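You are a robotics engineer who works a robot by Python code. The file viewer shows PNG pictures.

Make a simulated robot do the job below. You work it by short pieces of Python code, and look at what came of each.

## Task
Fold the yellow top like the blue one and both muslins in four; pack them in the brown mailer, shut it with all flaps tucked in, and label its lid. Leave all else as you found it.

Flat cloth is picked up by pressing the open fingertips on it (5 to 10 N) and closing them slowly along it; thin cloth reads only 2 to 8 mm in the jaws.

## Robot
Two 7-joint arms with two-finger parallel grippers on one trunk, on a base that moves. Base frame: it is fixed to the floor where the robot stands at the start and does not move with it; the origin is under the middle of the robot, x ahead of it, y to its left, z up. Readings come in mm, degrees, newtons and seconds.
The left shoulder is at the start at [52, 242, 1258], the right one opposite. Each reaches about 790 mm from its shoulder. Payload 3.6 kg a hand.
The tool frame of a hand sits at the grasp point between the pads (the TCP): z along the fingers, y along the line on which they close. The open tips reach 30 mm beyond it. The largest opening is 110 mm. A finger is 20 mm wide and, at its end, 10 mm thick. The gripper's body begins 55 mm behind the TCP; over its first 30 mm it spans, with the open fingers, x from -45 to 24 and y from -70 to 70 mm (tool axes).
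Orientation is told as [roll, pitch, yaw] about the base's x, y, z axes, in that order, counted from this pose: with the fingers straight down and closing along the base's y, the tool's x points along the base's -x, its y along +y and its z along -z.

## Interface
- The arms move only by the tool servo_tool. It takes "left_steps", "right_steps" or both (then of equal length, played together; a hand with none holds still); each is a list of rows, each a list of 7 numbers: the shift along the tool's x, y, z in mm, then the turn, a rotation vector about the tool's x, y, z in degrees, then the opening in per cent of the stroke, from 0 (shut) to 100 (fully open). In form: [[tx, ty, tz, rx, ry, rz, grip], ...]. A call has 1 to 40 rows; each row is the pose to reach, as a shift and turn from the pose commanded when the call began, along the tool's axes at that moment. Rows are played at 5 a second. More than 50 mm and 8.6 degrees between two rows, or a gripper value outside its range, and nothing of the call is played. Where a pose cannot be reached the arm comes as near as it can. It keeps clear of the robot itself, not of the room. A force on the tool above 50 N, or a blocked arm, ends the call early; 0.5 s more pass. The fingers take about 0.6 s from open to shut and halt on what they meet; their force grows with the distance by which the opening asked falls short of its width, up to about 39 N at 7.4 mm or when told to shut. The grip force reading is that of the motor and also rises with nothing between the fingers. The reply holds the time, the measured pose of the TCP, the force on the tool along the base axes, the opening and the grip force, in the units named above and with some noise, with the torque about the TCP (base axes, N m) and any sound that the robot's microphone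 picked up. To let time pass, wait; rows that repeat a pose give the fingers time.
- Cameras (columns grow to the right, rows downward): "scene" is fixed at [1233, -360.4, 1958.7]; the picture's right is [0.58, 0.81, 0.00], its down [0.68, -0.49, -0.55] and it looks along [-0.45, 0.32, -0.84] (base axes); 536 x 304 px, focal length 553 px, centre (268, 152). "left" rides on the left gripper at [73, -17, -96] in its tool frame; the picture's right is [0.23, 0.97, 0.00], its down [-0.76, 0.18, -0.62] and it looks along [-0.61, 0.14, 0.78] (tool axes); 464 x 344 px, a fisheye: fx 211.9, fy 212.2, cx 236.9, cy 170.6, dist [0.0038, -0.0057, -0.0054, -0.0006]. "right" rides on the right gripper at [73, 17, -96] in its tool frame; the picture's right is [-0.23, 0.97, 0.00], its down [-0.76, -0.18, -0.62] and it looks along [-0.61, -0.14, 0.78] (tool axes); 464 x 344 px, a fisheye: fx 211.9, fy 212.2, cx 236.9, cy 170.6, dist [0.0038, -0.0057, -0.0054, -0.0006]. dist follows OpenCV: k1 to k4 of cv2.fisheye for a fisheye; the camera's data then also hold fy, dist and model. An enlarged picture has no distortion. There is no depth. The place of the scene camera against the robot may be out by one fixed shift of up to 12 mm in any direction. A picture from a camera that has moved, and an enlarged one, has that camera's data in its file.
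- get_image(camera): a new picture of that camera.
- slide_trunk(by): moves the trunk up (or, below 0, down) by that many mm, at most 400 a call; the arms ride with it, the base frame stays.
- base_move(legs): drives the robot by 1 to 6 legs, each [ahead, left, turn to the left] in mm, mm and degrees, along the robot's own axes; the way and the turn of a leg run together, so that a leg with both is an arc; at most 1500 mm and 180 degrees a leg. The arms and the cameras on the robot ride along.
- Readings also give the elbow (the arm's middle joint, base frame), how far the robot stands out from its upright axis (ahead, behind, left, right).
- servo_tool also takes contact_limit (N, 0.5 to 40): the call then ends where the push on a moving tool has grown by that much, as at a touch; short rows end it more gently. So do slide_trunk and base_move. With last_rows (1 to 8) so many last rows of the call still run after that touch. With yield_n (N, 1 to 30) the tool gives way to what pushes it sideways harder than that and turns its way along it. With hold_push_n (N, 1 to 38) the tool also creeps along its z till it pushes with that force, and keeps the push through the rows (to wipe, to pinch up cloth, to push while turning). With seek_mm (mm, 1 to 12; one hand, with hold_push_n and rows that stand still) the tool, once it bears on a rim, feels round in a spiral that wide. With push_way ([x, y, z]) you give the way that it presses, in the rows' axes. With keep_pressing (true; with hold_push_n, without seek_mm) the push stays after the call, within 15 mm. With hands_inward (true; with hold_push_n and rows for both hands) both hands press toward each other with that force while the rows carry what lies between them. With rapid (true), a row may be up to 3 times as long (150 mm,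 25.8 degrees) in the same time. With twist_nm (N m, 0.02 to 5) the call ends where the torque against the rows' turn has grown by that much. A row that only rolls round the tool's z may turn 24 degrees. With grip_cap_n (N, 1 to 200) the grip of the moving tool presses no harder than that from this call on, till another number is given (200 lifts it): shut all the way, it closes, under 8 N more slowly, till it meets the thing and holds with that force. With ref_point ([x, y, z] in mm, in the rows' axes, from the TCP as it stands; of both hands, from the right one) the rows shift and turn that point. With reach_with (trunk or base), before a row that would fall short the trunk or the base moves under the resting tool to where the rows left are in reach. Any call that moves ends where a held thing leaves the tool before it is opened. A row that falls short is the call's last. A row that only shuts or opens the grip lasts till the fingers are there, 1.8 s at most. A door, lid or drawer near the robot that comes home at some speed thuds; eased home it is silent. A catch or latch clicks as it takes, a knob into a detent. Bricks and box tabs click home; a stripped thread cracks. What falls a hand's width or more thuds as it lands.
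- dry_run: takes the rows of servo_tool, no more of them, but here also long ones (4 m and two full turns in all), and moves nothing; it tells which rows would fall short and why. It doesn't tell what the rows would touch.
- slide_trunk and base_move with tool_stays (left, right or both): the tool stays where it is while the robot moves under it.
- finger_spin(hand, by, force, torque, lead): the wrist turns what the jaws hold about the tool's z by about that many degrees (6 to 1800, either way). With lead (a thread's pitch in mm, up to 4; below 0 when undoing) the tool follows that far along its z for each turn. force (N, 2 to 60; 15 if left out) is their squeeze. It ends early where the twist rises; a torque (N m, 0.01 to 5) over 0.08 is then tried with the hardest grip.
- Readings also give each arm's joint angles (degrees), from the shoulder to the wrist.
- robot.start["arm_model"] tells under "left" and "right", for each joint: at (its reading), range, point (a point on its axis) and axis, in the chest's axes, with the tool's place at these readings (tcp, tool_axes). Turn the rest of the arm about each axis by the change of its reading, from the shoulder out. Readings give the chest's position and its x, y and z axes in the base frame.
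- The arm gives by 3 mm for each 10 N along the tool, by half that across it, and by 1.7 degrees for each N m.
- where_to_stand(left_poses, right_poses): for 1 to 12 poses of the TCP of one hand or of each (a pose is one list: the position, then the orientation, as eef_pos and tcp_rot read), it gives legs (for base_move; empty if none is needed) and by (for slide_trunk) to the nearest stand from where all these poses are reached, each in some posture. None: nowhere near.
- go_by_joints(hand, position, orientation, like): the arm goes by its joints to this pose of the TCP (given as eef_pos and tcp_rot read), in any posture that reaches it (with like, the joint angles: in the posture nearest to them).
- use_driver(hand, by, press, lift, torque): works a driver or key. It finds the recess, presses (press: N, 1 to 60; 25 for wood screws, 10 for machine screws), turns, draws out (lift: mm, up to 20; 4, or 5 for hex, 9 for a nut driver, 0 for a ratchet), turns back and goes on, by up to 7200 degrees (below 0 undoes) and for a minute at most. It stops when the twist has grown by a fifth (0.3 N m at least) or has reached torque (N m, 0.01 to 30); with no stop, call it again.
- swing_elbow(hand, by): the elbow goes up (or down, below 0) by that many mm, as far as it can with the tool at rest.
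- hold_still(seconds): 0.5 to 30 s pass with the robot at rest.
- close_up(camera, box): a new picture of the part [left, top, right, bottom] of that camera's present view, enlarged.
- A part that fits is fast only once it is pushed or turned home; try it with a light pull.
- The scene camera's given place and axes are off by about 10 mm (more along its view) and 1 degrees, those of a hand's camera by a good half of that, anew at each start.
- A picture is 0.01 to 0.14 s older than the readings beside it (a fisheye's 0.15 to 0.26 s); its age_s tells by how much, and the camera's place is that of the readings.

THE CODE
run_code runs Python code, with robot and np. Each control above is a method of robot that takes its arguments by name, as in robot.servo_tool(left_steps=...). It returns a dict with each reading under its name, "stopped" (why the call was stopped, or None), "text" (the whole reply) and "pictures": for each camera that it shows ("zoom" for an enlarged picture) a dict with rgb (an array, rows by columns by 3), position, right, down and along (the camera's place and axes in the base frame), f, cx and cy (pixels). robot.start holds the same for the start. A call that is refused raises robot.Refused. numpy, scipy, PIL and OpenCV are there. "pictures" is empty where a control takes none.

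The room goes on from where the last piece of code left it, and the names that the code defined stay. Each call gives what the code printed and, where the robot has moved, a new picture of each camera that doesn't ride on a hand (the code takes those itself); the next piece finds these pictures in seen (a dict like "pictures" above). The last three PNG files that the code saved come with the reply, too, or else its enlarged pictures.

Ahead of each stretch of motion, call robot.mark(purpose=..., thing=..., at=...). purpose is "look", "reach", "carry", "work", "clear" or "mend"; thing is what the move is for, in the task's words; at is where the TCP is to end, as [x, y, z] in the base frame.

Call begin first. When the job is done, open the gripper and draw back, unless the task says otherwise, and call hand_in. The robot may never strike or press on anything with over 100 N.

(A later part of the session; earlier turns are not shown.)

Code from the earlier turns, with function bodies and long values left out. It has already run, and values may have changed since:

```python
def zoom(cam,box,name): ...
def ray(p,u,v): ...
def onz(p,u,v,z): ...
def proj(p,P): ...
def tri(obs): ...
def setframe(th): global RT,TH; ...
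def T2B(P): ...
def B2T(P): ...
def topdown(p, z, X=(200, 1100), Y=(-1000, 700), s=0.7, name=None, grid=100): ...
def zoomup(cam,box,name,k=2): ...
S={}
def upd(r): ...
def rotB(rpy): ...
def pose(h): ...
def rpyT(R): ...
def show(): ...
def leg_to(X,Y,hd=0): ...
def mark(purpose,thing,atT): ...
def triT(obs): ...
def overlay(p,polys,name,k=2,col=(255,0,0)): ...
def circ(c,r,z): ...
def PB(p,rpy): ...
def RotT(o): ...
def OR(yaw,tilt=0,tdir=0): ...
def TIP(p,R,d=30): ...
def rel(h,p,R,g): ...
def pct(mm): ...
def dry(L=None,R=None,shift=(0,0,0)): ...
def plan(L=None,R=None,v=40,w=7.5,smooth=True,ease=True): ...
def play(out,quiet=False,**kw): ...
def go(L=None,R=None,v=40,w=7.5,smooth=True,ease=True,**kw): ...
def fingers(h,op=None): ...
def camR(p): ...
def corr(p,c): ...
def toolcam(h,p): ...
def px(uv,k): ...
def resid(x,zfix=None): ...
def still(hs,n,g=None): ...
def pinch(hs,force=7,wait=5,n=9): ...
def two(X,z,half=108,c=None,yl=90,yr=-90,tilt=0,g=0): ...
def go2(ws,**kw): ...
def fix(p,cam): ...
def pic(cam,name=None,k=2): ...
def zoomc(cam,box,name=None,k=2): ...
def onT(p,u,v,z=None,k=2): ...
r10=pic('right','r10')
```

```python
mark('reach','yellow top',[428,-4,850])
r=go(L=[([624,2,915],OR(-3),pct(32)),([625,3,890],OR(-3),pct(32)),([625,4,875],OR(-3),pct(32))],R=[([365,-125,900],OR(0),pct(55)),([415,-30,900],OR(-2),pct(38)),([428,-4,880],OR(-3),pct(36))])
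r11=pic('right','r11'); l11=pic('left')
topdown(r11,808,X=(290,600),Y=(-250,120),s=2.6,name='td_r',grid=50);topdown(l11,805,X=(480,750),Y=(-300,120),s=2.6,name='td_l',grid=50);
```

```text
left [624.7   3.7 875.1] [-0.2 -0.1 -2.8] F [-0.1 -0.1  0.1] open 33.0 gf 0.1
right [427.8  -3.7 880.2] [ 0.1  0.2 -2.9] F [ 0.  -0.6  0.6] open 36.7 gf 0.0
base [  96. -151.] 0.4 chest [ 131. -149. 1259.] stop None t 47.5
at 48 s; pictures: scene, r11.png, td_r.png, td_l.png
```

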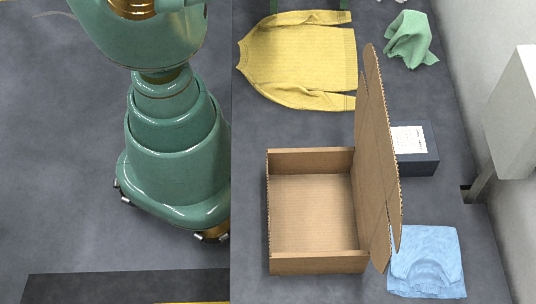

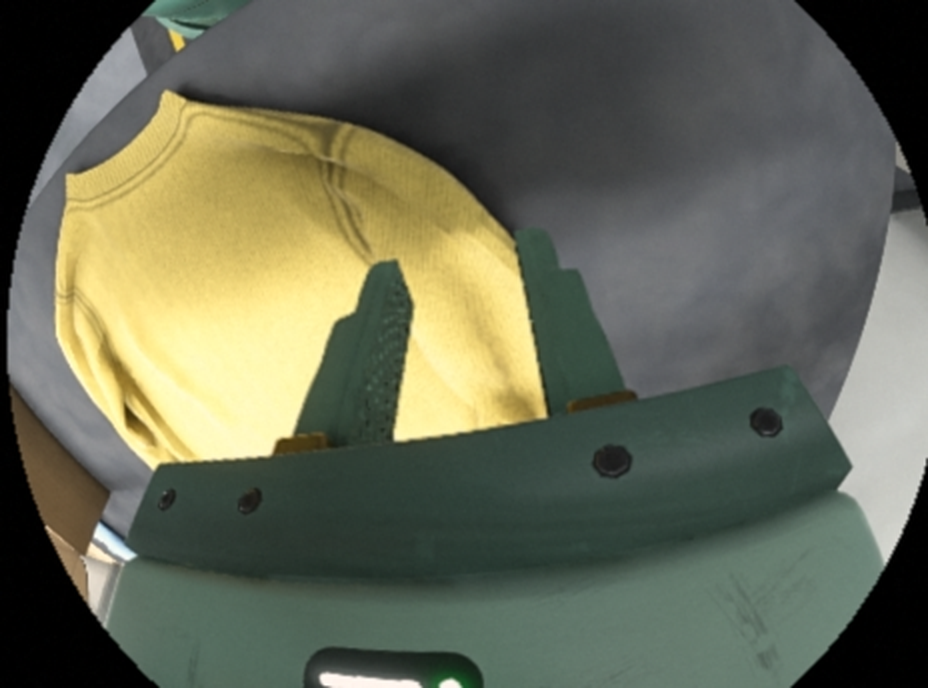

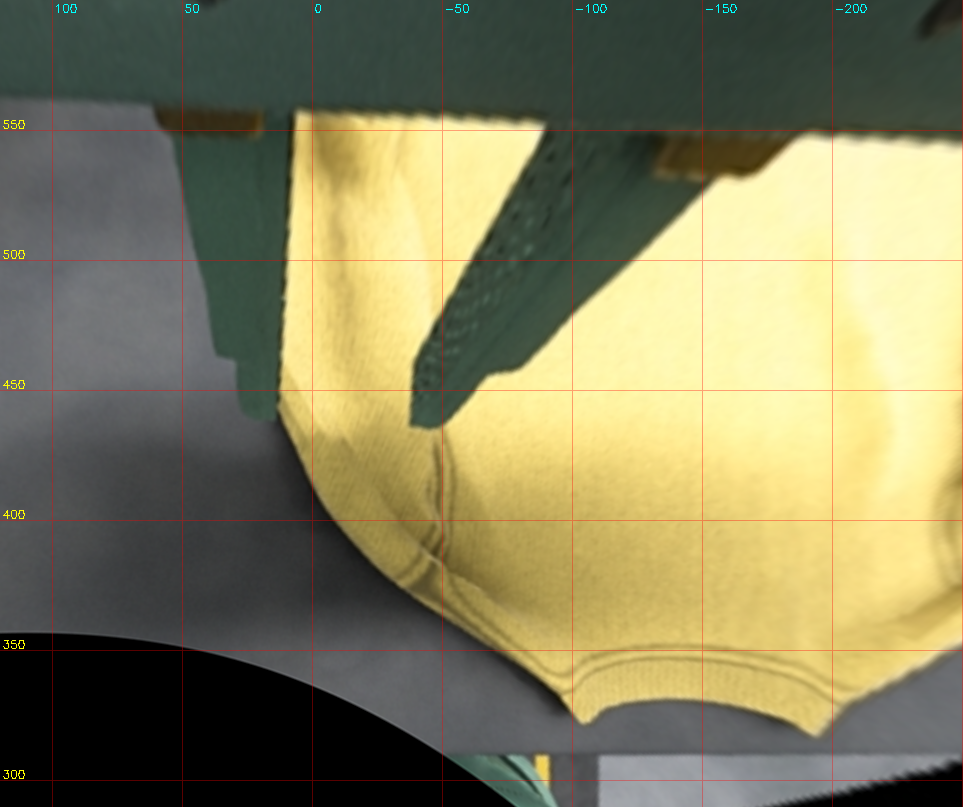

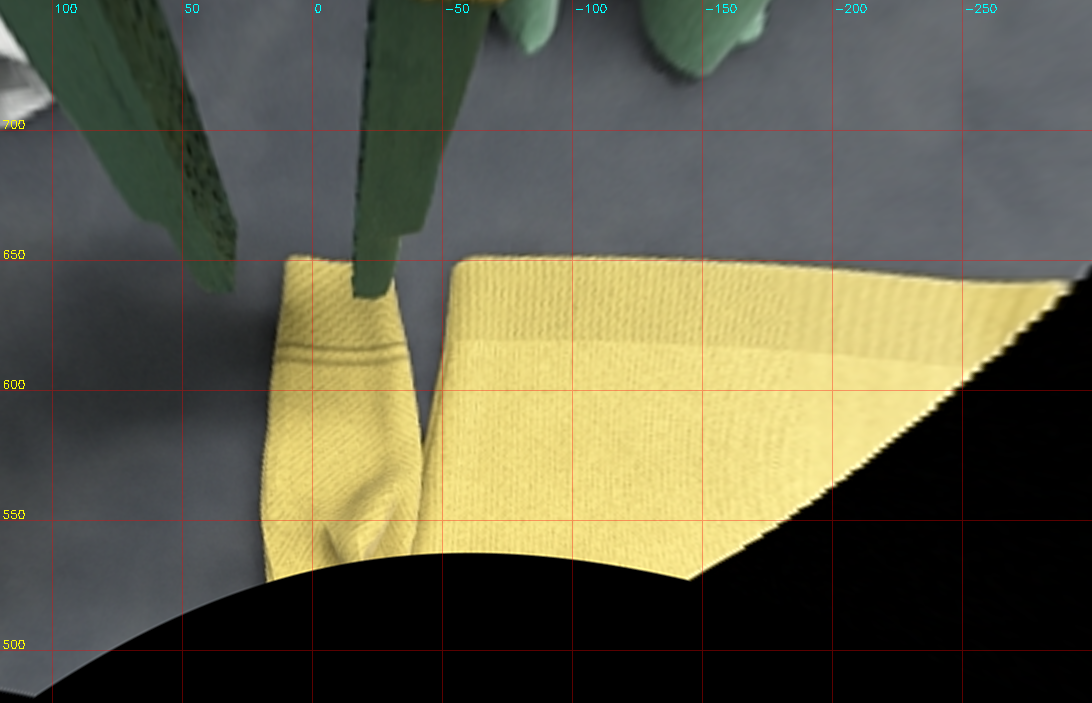

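```python
r=go(L=[([622,1,837],OR(-3),pct(32))],R=[([424,-9,841],OR(-3),pct(36))],v=18)
r=pinch(['left','right'],force=6,wait=6,n=7)
r12=pic('right','r12'); l12=pic('left','l12')
```

```text
left [622.3   1.6 836.8] [ 0.3  0.  -3.3] F [-0.1 -0.2  0.1] open 33.0 gf 0.1
right [424.5  -9.4 840.9] [ 0.1  0.3 -2.9] F [-0.1 -0.6  0.5] open 33.9 gf 0.0
base [  96. -151.] 0.4 chest [ 131. -149. 1259.] stop None t 48.9
!! ['left_mean force: [0.14, -0.52, 4.8]', 'right_mean force: [0.75, -0.42, 4.74]']
left [622.    1.1 829.1] [-0.1 -0.1 -3.1] F [-0.9 -0.4  5.9] open 3.1 gf 38.9
right [424.1  -9.7 835.1] [ 0.  -0.1 -3.1] F [ 0.2 -1.1  6.2] open 3.1 gf 39.0
base [  96. -151.] 0.4 chest [ 130. -149. 1259.] stop None t 53.5
at 54 s; pictures: scene, r12.png, l12.png
```

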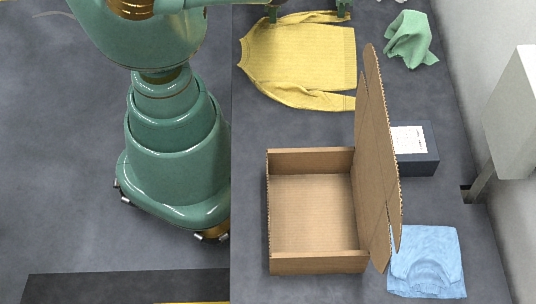

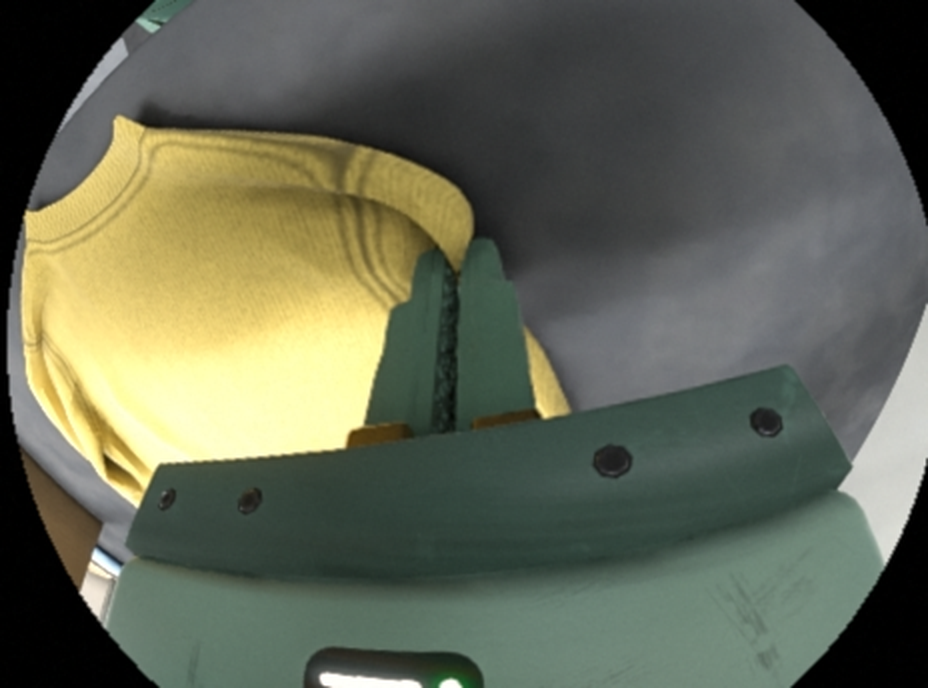

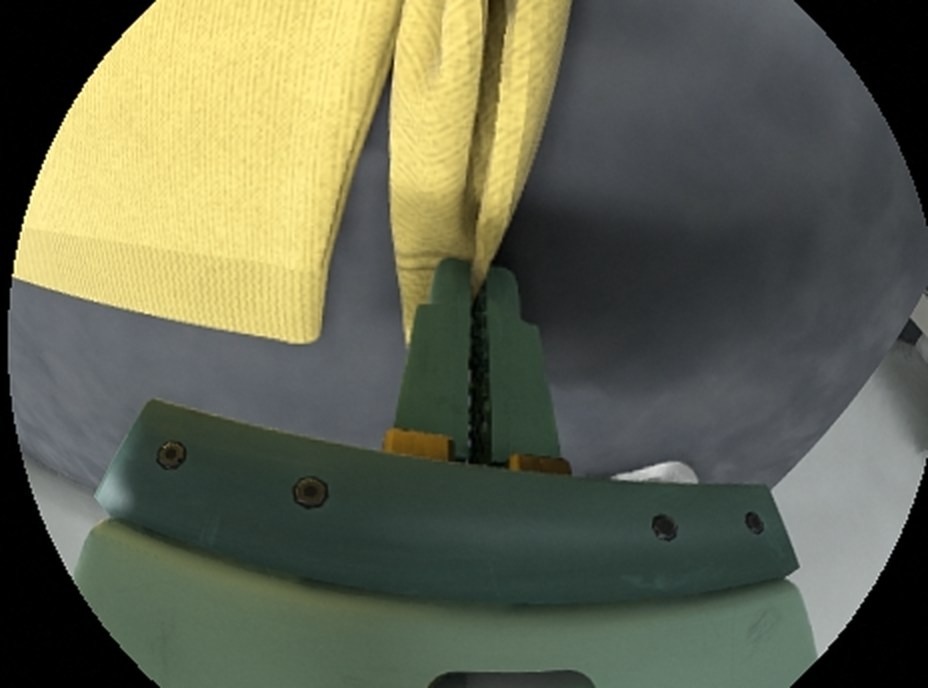

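```python
def W(tip,R,g=None): 
    return (TIP(tip,R),R,g)
mark('work','yellow top',[424,-145,850])
Lw=[W([622,-14,845],OR(-3,5,90),0),W([621,-78,878],OR(-3,15,90),0),W([619,-140,850],OR(-3,26,90),0),W([618,-162,824],OR(-3,30,90),0)]
Rw=[W([424,-20,845],OR(-3,5,90),0),W([423,-68,868],OR(-3,15,90),0),W([421,-112,850],OR(-3,26,90),0),W([420,-128,830],OR(-3,30,90),0)]
dry(Lw,Rw)
r=go(Lw,Rw,v=18,w=5)
r12=pic('right','r12'); l12=pic('left','l12'); zs=zoomc('scene',[220,0,400,125],'zs');
```

```text
left hand would fall short: row 3, 4 (row 3: joint 2 at its end (1 is at the shoulder); short by 13.0 mm and 2.0 degrees; the last pose is in reach with the trunk moved by -200.0 mm; with reach_with the robot looks for a place from which the rows are in reach)
!! ['left hand out of reach, approached as far as the arm can: row 12 (row 12: joint 2 at its end (1 is at the shoulder); short by 8.0 mm and 1.0 degrees)']
left [ 619.4 -142.5  880.2] [24.2  1.6 -2.7] F [-0.4 -0.1  0.6] open 3.1 gf 38.6
right [ 421.4 -120.8  876.9] [25.4  1.4 -2.6] F [-0.4  0.1  0.5] open 3.1 gf 38.4
base [  96. -151.] 0.4 chest [ 131. -149. 1259.] stop None t 56.4
at 57 s; pictures: scene, r12.png, l12.png, zs.png
```

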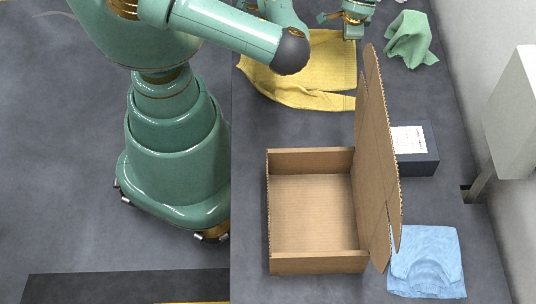

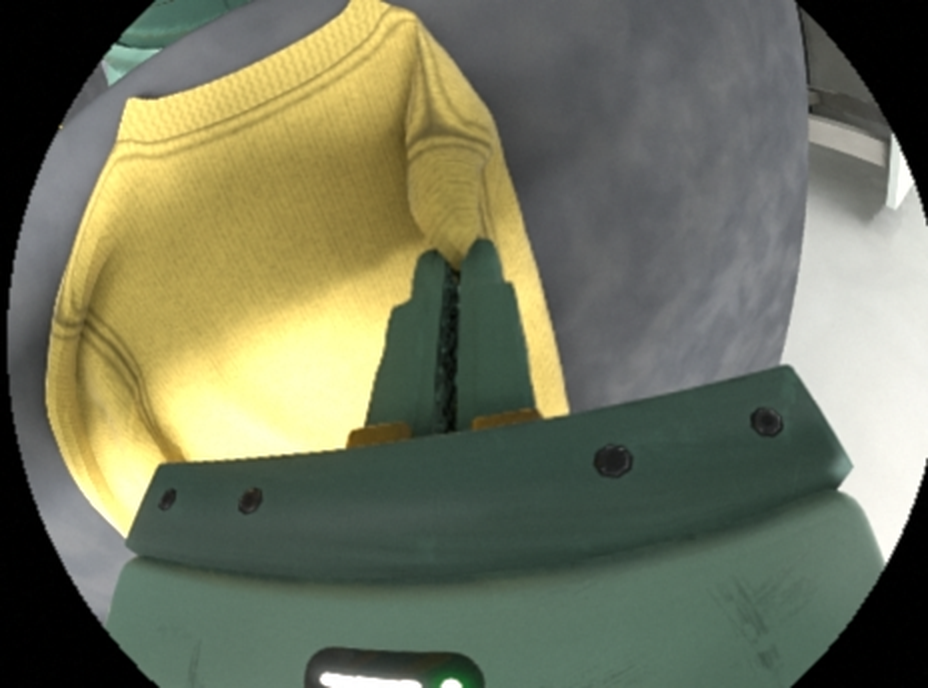

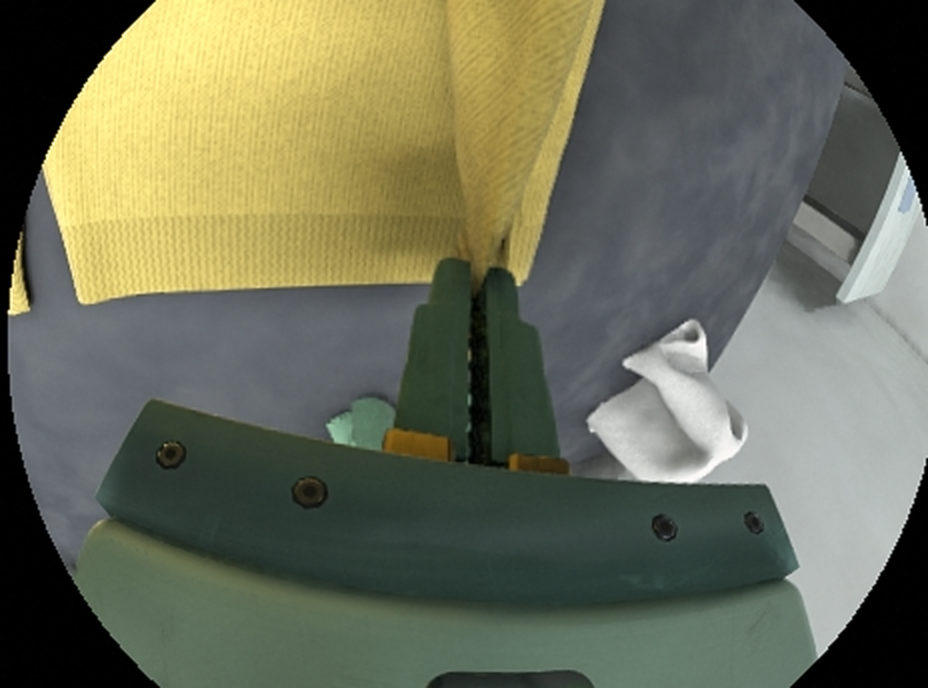

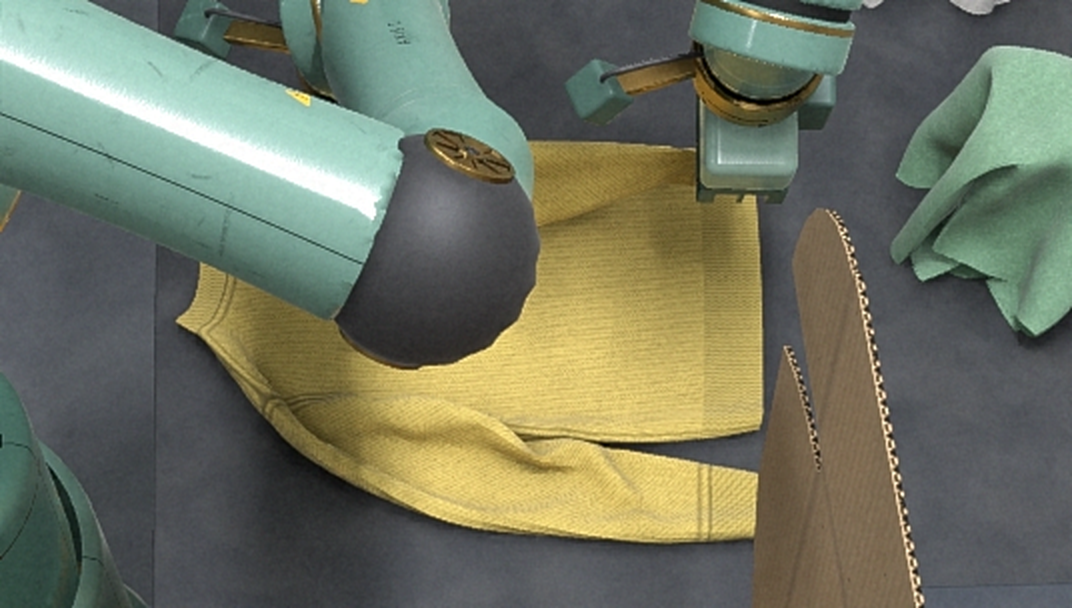

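```python
topdown(r12,806,X=(290,600),Y=(-370,50),s=2.4,name='td_r',grid=50);topdown(l12,804,X=(480,750),Y=(-370,50),s=2.4,name='td_l',grid=50);
print(S['left_joint angles'],S['left_elbow'])
for t in (0,10,15):
    dry([W([619,-145,845],OR(-3,t+5,90),0),W([618,-165,824],OR(-3,t,90),0)])
```

```text
[77.9, -24.5, -125.8, 18.6, -116.3, 101.2, -166.7] [274.0, 305.0, 1160.0]
every row is in reach
every row is in reach
left hand would fall short: row 2 (row 2: joint 2 at its end (1 is at the shoulder); short by 9.0 mm and 1.0 degrees; the last pose is in reach with the trunk moved by -100.0 mm; with reach_with the robot looks for a place from which the rows are in reach)
at 57 s; pictures: scene, td_r.png, td_l.png
```

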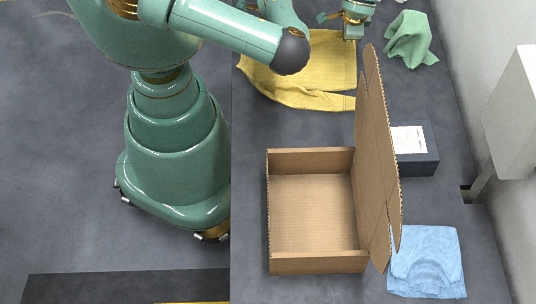

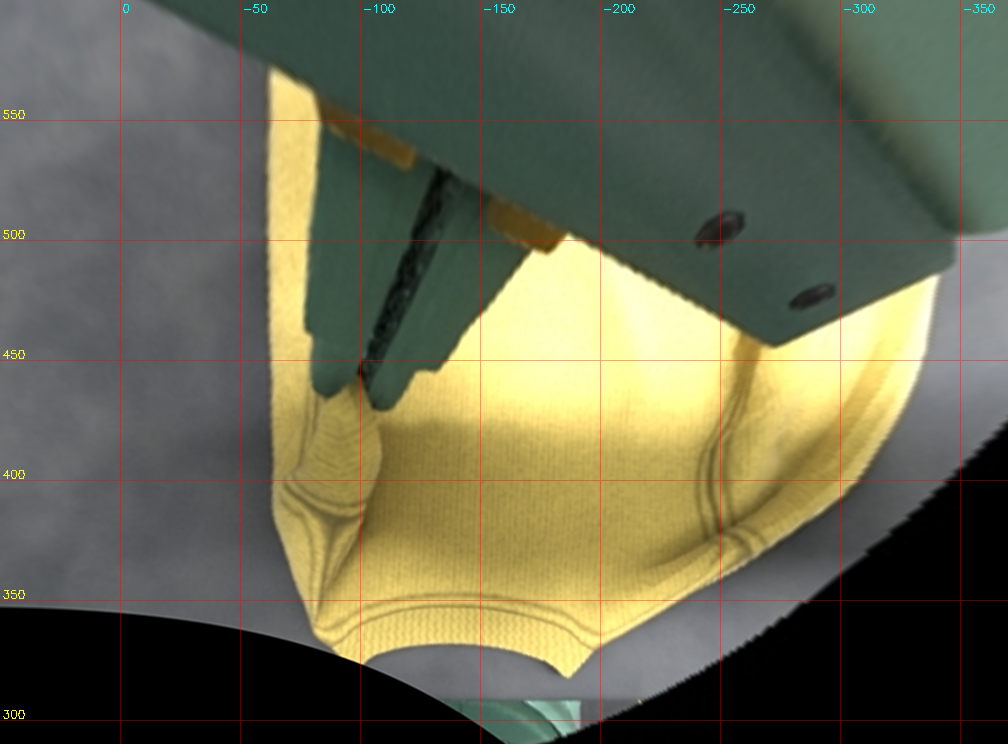

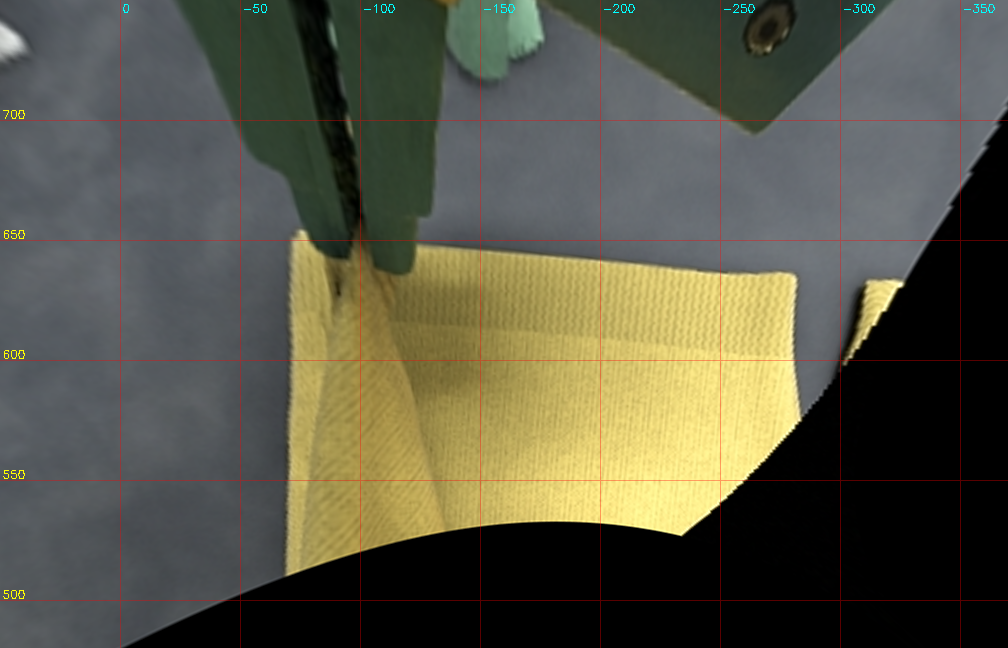

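```python
def check(out):
    "dry-run a planned path; True if all in reach"
    n=len(next(iter(out.values()))); idx=np.unique(np.round(np.linspace(0,n-1,min(n,40))).astype(int))
    r=robot.dry_run(**{h+'_steps':[rel(h,*Wp[i]) for i in idx] for h,Wp in out.items()})
    ok='every row is in reach' in r['text']
    if not ok: print('DRY:',r['text'])
    return ok
class Short(Exception): pass
def go(L=None,R=None,v=40,w=7.5,smooth=True,ease=True,force=False,**kw):
    out=plan(L,R,v,w,smooth,ease)
    if not force and not check(out): raise Short()
    return play(out,**kw)
Lw=[W([619,-150,846],OR(-3,15,90),0),W([617,-170,826],OR(-3,8,90),0)]
Rw=[W([421,-122,843],OR(-3,28,90),0),W([420,-134,830],OR(-3,32,90),0)]
r=go(Lw,Rw,v=14,w=5)
r12=pic('right'); l12=pic('left'); zs=zoomc('scene',[220,0,400,125],'zs');
topdown(r12,808,X=(290,600),Y=(-370,50),s=2.4,name='td_r',grid=50);topdown(l12,806,X=(480,750),Y=(-370,50),s=2.4,name='td_l',grid=50);
```

```text
left [ 616.7 -173.2  855.9] [ 8.2  0.1 -2.9] F [-0.3  0.2 -0.1] open 3.1 gf 39.3
right [ 420.2 -150.3  855.5] [31.7  1.5 -2.5] F [-0.2 -0.   0.1] open 3.1 gf 39.1
base [  96. -151.] 0.4 chest [ 131. -149. 1259.] stop None t 58.9
at 59 s; pictures: scene, zs.png, td_r.png, td_l.png
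```

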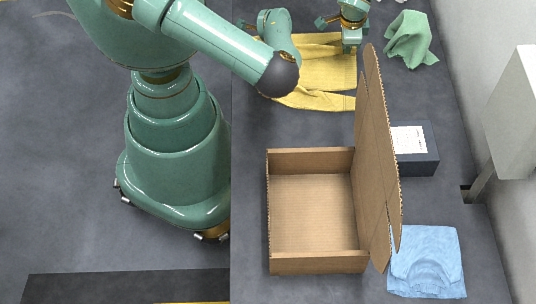

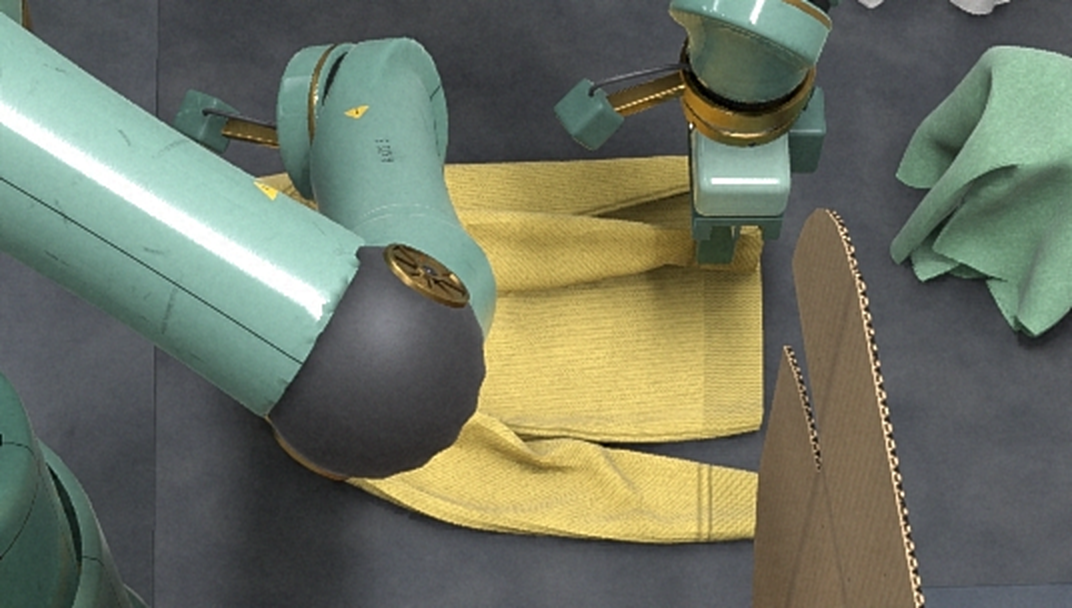

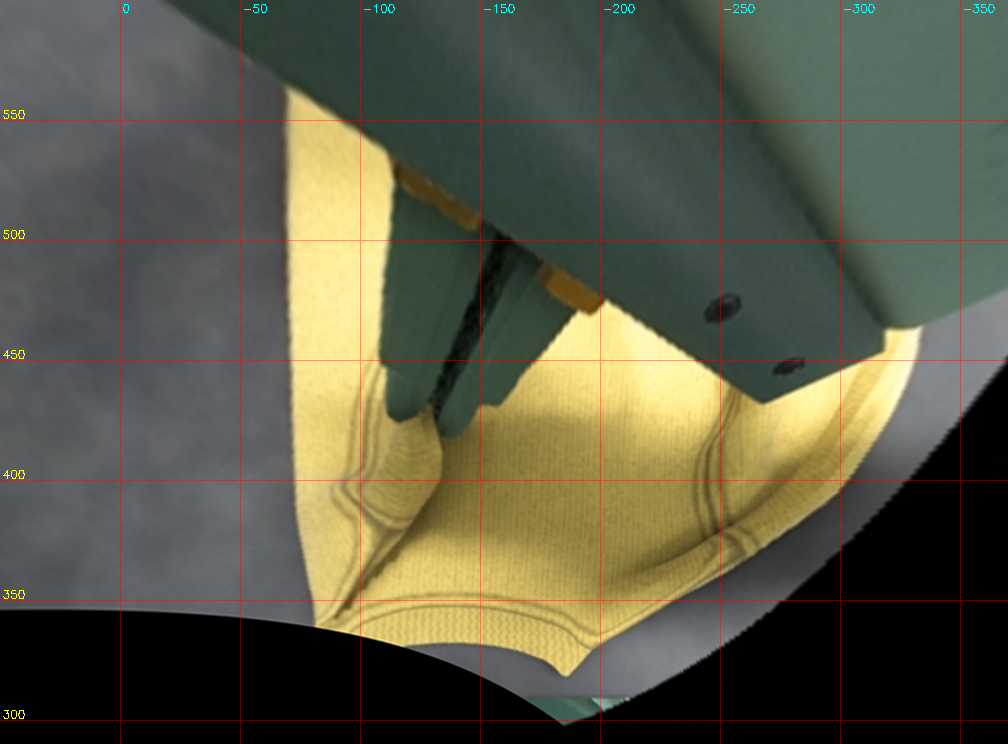

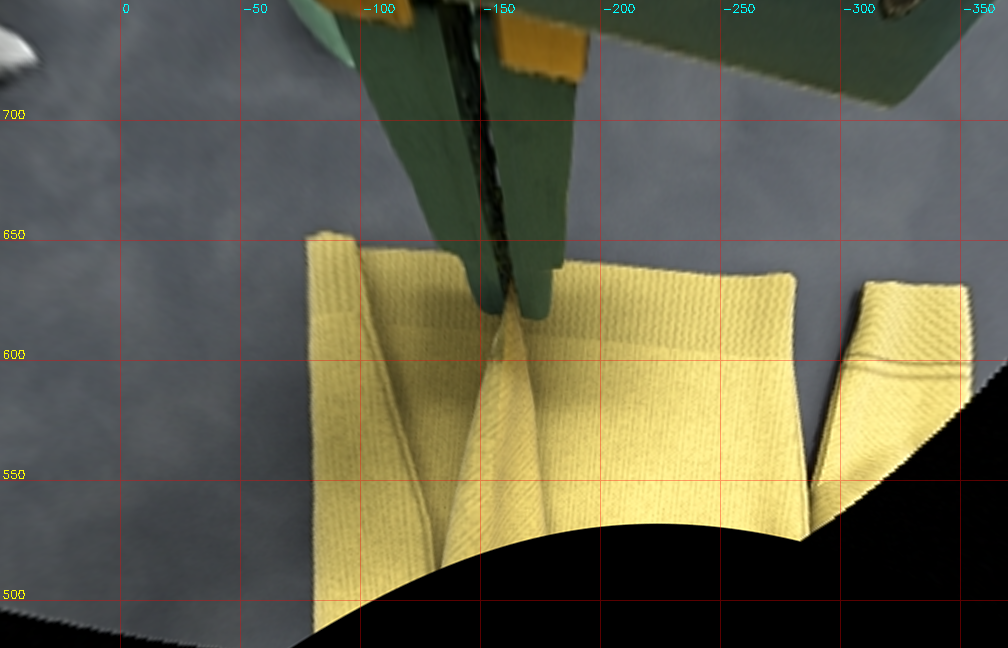

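```python
r=go([W([616,-176,816],OR(-3,8,90),0),W([616,-177,816],OR(-3,8,90),pct(26))],[W([420,-136,824],OR(-3,32,90),0),W([420,-137,825],OR(-3,32,90),pct(26))],v=[10,1],ease=False,smooth=False)
mark('reach','yellow top',[420,-299,880])
Lw=[W([614,-178,860],OR(-3,4,90),pct(30)),([540,-140,935],OR(0),pct(36)),([440,-200,925],OR(0),pct(36)),([420,-297,885],OR(-3),pct(36))]
Rw=[W([420,-165,865],OR(-3,22,90),pct(30)),([480,-350,930],OR(0),pct(32)),([585,-355,915],OR(0),pct(32)),([606,-345,880],OR(-3),pct(32))]
r=go(Lw,Rw,v=[25,45,40,30])
r12=pic('right'); l12=pic('left'); zs=zoomc('scene',[220,0,400,125],'zs');
topdown(r12,806,X=(450,750),Y=(-420,0),s=2.4,name='td_r',grid=50);topdown(l12,806,X=(290,600),Y=(-420,0),s=2.4,name='td_l',grid=50);
```

```text
left [ 615.8 -181.   846.1] [ 7.9  0.6 -3.4] F [-0.  -0.1  0.3] open 25.8 gf 0.3
right [ 420.3 -152.6  850.4] [31.9  1.6 -2.5] F [-0.6  0.1  0.8] open 26.0 gf 0.1
base [  96. -151.] 0.4 chest [ 131. -149. 1259.] stop None t 60.3
left [ 420.7 -298.7  884.9] [ 0.   0.  -2.8] F [ 0.1  0.1 -0.2] open 35.0 gf 0.1
right [ 605.2 -345.9  879.8] [ 0.2  0.  -2.9] F [ 0.3 -0.3  0.3] open 32.2 gf 0.0
base [  96. -151.] 0.4 chest [ 130. -149. 1259.] stop None t 64.0
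at 64 s; pictures: scene, zs.png, td_r.png, td_l.png
```

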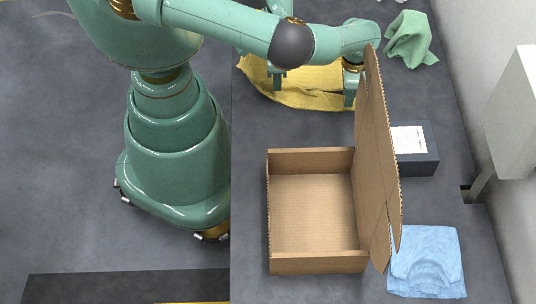

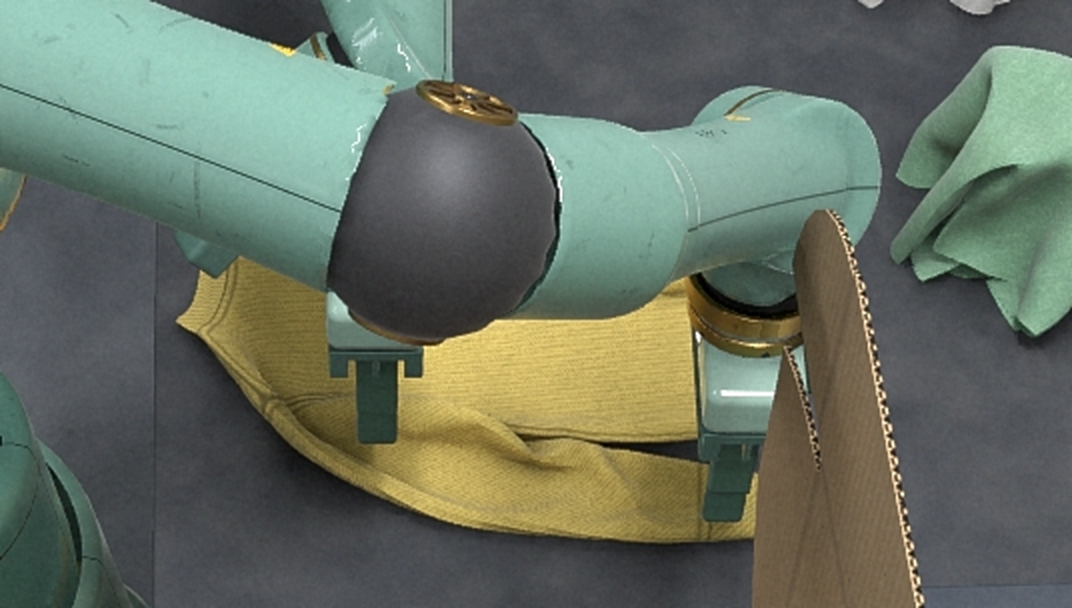

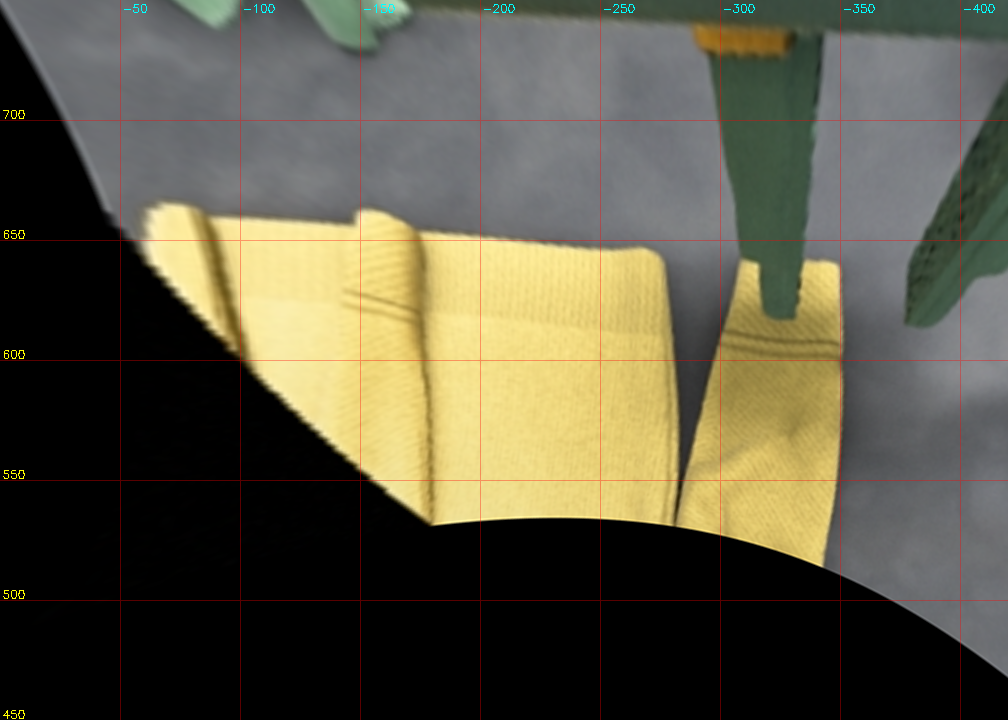

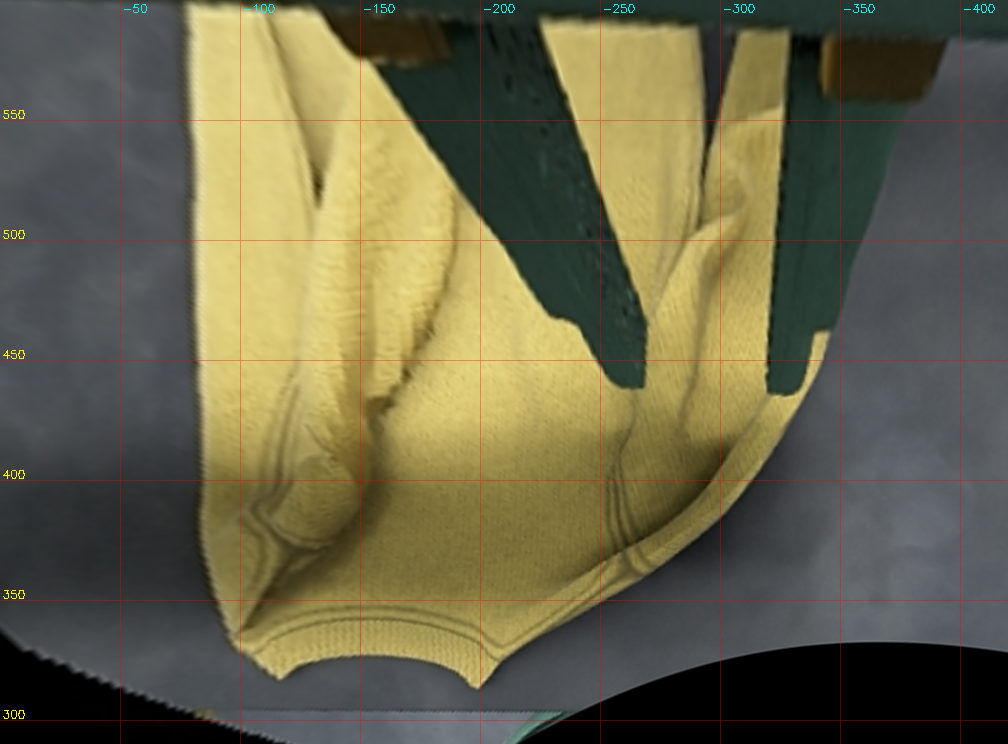

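```python
r=go(L=[([438,-316,838],OR(-3),pct(36))],R=[([612,-340,841],OR(-3),pct(32))],v=18)
r=pinch(['left','right'],force=6,wait=6,n=7)
assert S['left_opening']>1.5 and S['right_opening']>1.5
mark('work','yellow top',[428,-185,850])
Rw=[W([611,-325,848],OR(-3,3,-90),0),W([610,-255,880],OR(-3,6,-90),0),W([610,-195,852],OR(-3,8,-90),0),W([611,-168,834],OR(-3,8,-90),0)]
Lw=[W([437,-304,842],OR(-3,5,-90),0),W([434,-255,866],OR(-3,15,-90),0),W([430,-212,848],OR(-3,26,-90),0),W([428,-197,830],OR(-3,30,-90),0)]
r=go(Lw,Rw,v=18,w=5)
r12=pic('right'); l12=pic('left'); zs=zoomc('scene',[220,0,400,125],'zs');
topdown(r12,808,X=(450,750),Y=(-370,0),s=2.4,name='td_r',grid=50);topdown(l12,808,X=(290,600),Y=(-370,0),s=2.4,name='td_l',grid=50);
```

```text
left [ 438.3 -315.3  838. ] [-0.2  0.  -2.7] F [-0.3 -0.1  0.3] open 35.0 gf 0.2
right [ 611.7 -340.4  840.6] [-0.   0.1 -3.2] F [-0.2 -0.   0.3] open 32.2 gf 0.0
base [  96. -151.] 0.4 chest [ 130. -149. 1259.] stop None t 66.0
!! ['left_mean force: [-0.49, 0.15, 4.98]', 'right_mean force: [-0.24, 0.06, 4.91]']
left [ 437.8 -315.5  831.7] [ 0.2 -0.3 -2.9] F [-0.5  0.6  6. ] open 3.4 gf 39.1
right [ 611.9 -339.8  834.3] [ 0.3 -0.3 -3.2] F [-0.   0.6  5.9] open 3.1 gf 38.8
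base [  96. -151.] 0.4 chest [ 130. -149. 1260.] stop None t 70.4
left [ 429.2 -182.   853.8] [-30.1  -1.2  -2.5] F [ 1.8 -0.2  0. ] open 3.1 gf 38.5
right [ 610.5 -163.6  860.1] [-8.4 -0.3 -3. ] F [-1.2 -0.8  0.3] open 3.1 gf 38.6
base [  96. -151.] 0.4 chest [ 131. -149. 1259.] stop None t 73.6
at 74 s; pictures: scene, zs.png, td_r.png, td_l.png
```

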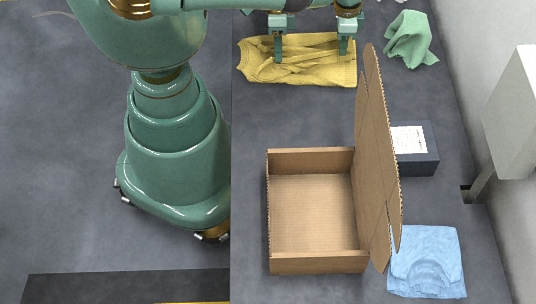

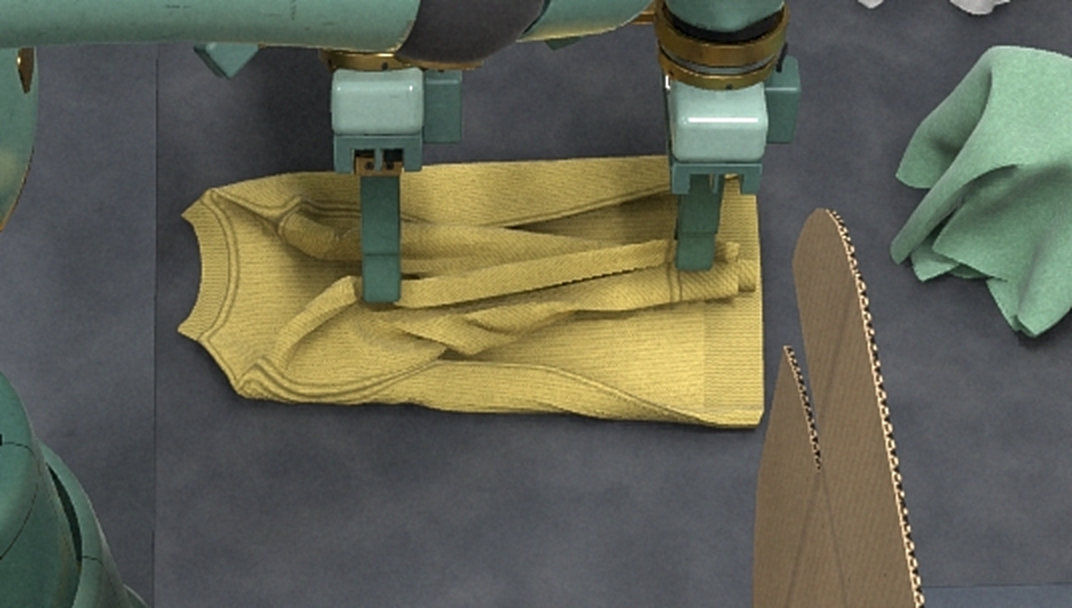

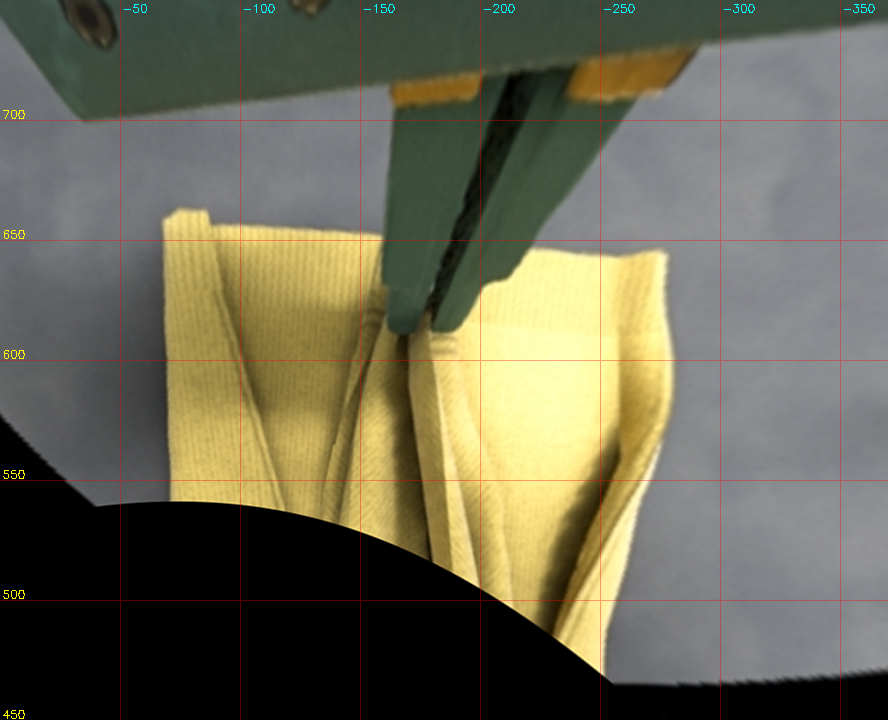

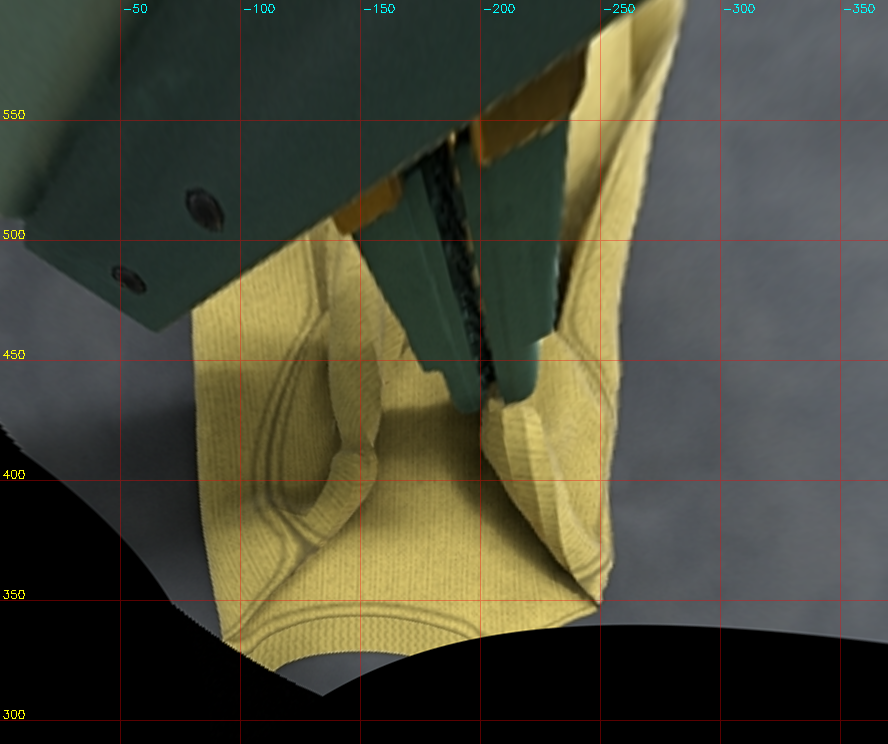

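```python
Rw=[W([610,-160,836],OR(-3,8,-90),0),W([610,-153,830],OR(-3,8,-90),0)]
Lw=[W([431,-180,836],OR(-3,30,-90),0),W([432,-164,830],OR(-3,32,-90),0)]
r=go(Lw,Rw,v=10,w=5)
r12=pic('right'); l12=pic('left'); zs=zoomc('scene',[220,0,400,125],'zs');
topdown(r12,808,X=(450,750),Y=(-370,0),s=2.4,name='td_r',grid=50);topdown(l12,808,X=(290,600),Y=(-370,0),s=2.4,name='td_l',grid=50);
```

```text
left [ 431.8 -147.5  855.4] [-32.   -1.4  -2.4] F [ 0.6 -0.5 -0.5] open 3.1 gf 39.1
right [ 610.6 -149.2  859.8] [-7.8 -0.2 -2.9] F [-0.1 -0.6  0.5] open 3.1 gf 39.8
base [  96. -151.] 0.4 chest [ 131. -149. 1259.] stop None t 75.1
at 75 s; pictures: scene, zs.png, td_r.png, td_l.png
```

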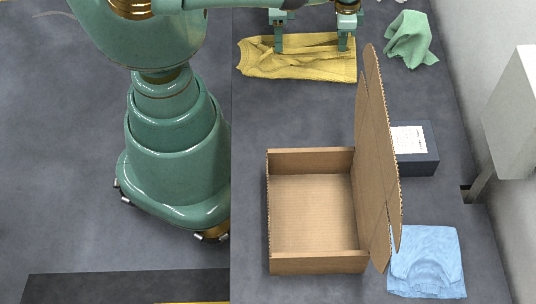

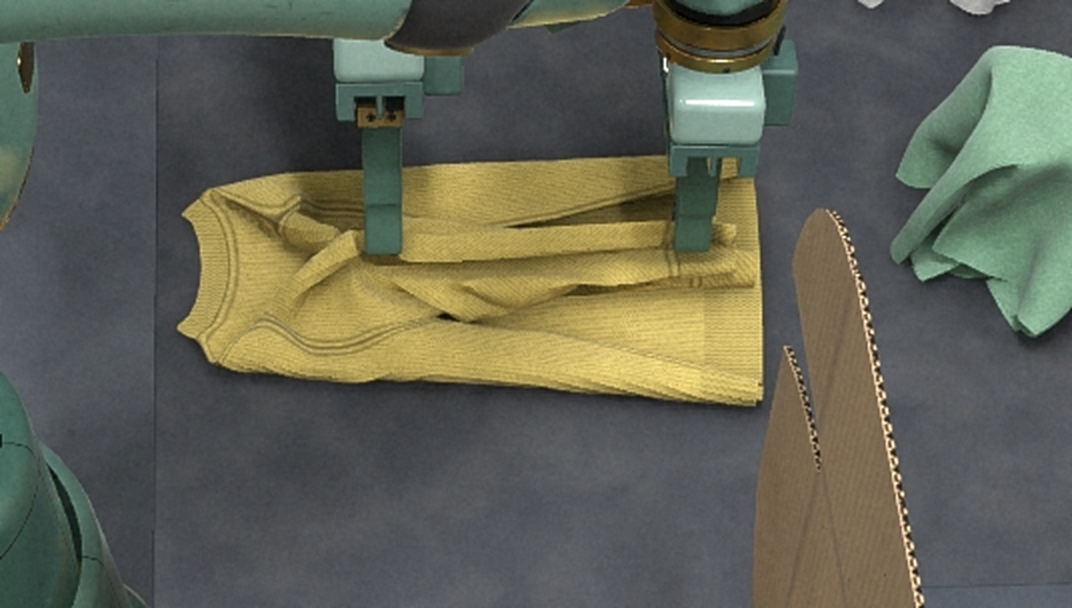

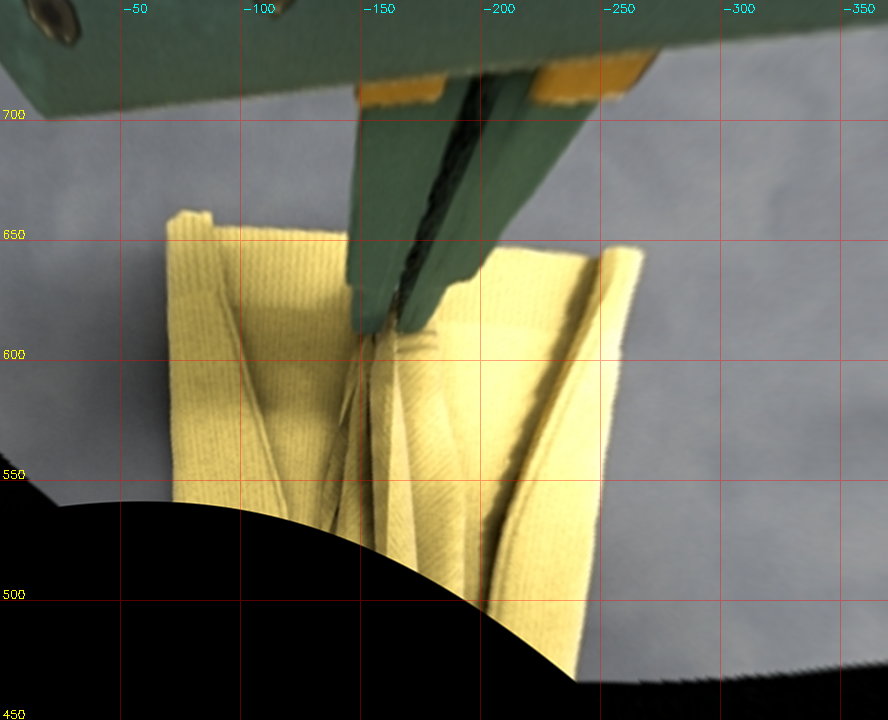

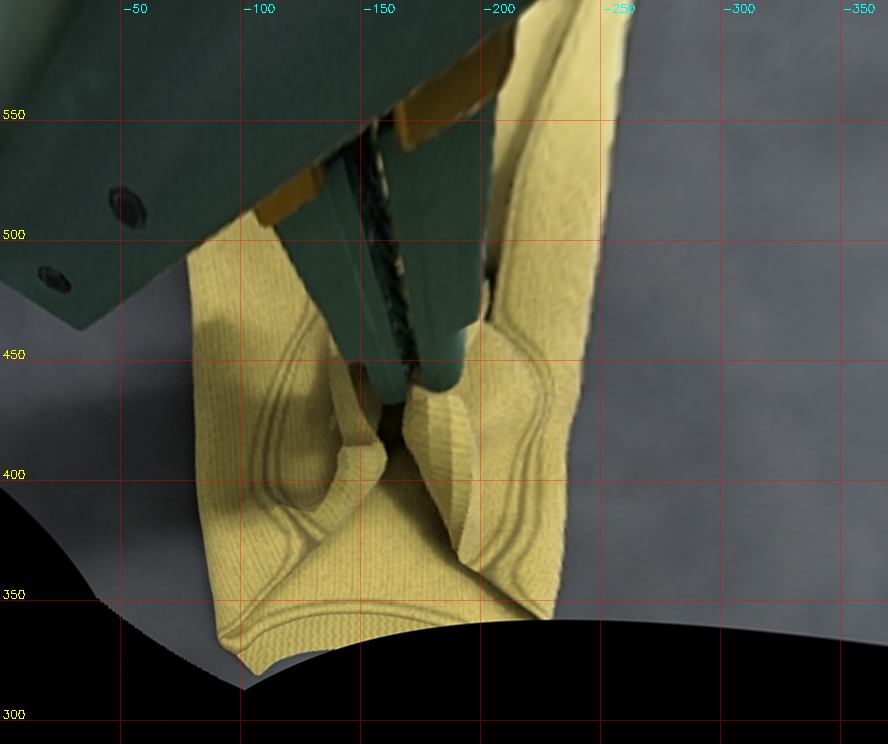

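```python
r=go([W([432,-163,826],OR(-3,32,-90),0),W([432,-162,827],OR(-3,32,-90),pct(26))],[W([610,-151,824],OR(-3,8,-90),0),W([610,-150,824],OR(-3,8,-90),pct(26))],v=[10,1],ease=False,smooth=False)
mark('clear','yellow top',[440,-70,930])
Lw=[W([432,-135,865],OR(-3,22,-90),pct(30)),([440,-70,935],OR(0),pct(32))]
Rw=[W([610,-152,865],OR(-3,4,-90),pct(30)),([615,-235,920],OR(-3),pct(32))]
r=go(Lw,Rw,v=[25,35])
r12=pic('right'); l12=pic('left'); 
zb=zoomc('scene',[375,215,480,304]); 
topdown(zb,815,X=(600,860),Y=(-900,-630),s=2.4,name='td_b',grid=50)
topdown(r12,810,X=(450,750),Y=(-370,0),s=2.4,name='td_r',grid=50);topdown(l12,810,X=(290,700),Y=(-370,0),s=2.4,name='td_l',grid=50);
```

```text
left [ 431.1 -146.3  852.6] [-32.   -1.8  -2.9] F [ 0.1 -0.7 -0.1] open 26.3 gf 0.0
right [ 609.7 -146.1  853.4] [-8.3 -0.7 -3. ] F [ 0.1 -0.3  0.8] open 26.0 gf 0.1
base [  96. -151.] 0.4 chest [ 131. -149. 1259.] stop None t 76.3
left [440.5 -70.6 935.1] [ 0.  -0.1  0.2] F [-0.2 -0.5  0. ] open 32.2 gf 0.0
right [ 615.2 -235.   919.6] [ 0.4  0.  -2.9] F [ 0.  -0.7  0.4] open 32.2 gf 0.1
base [  96. -150.] 0.4 chest [ 131. -149. 1259.] stop None t 78.0
at 78 s; pictures: scene, td_b.png, td_r.png, td_l.png
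```

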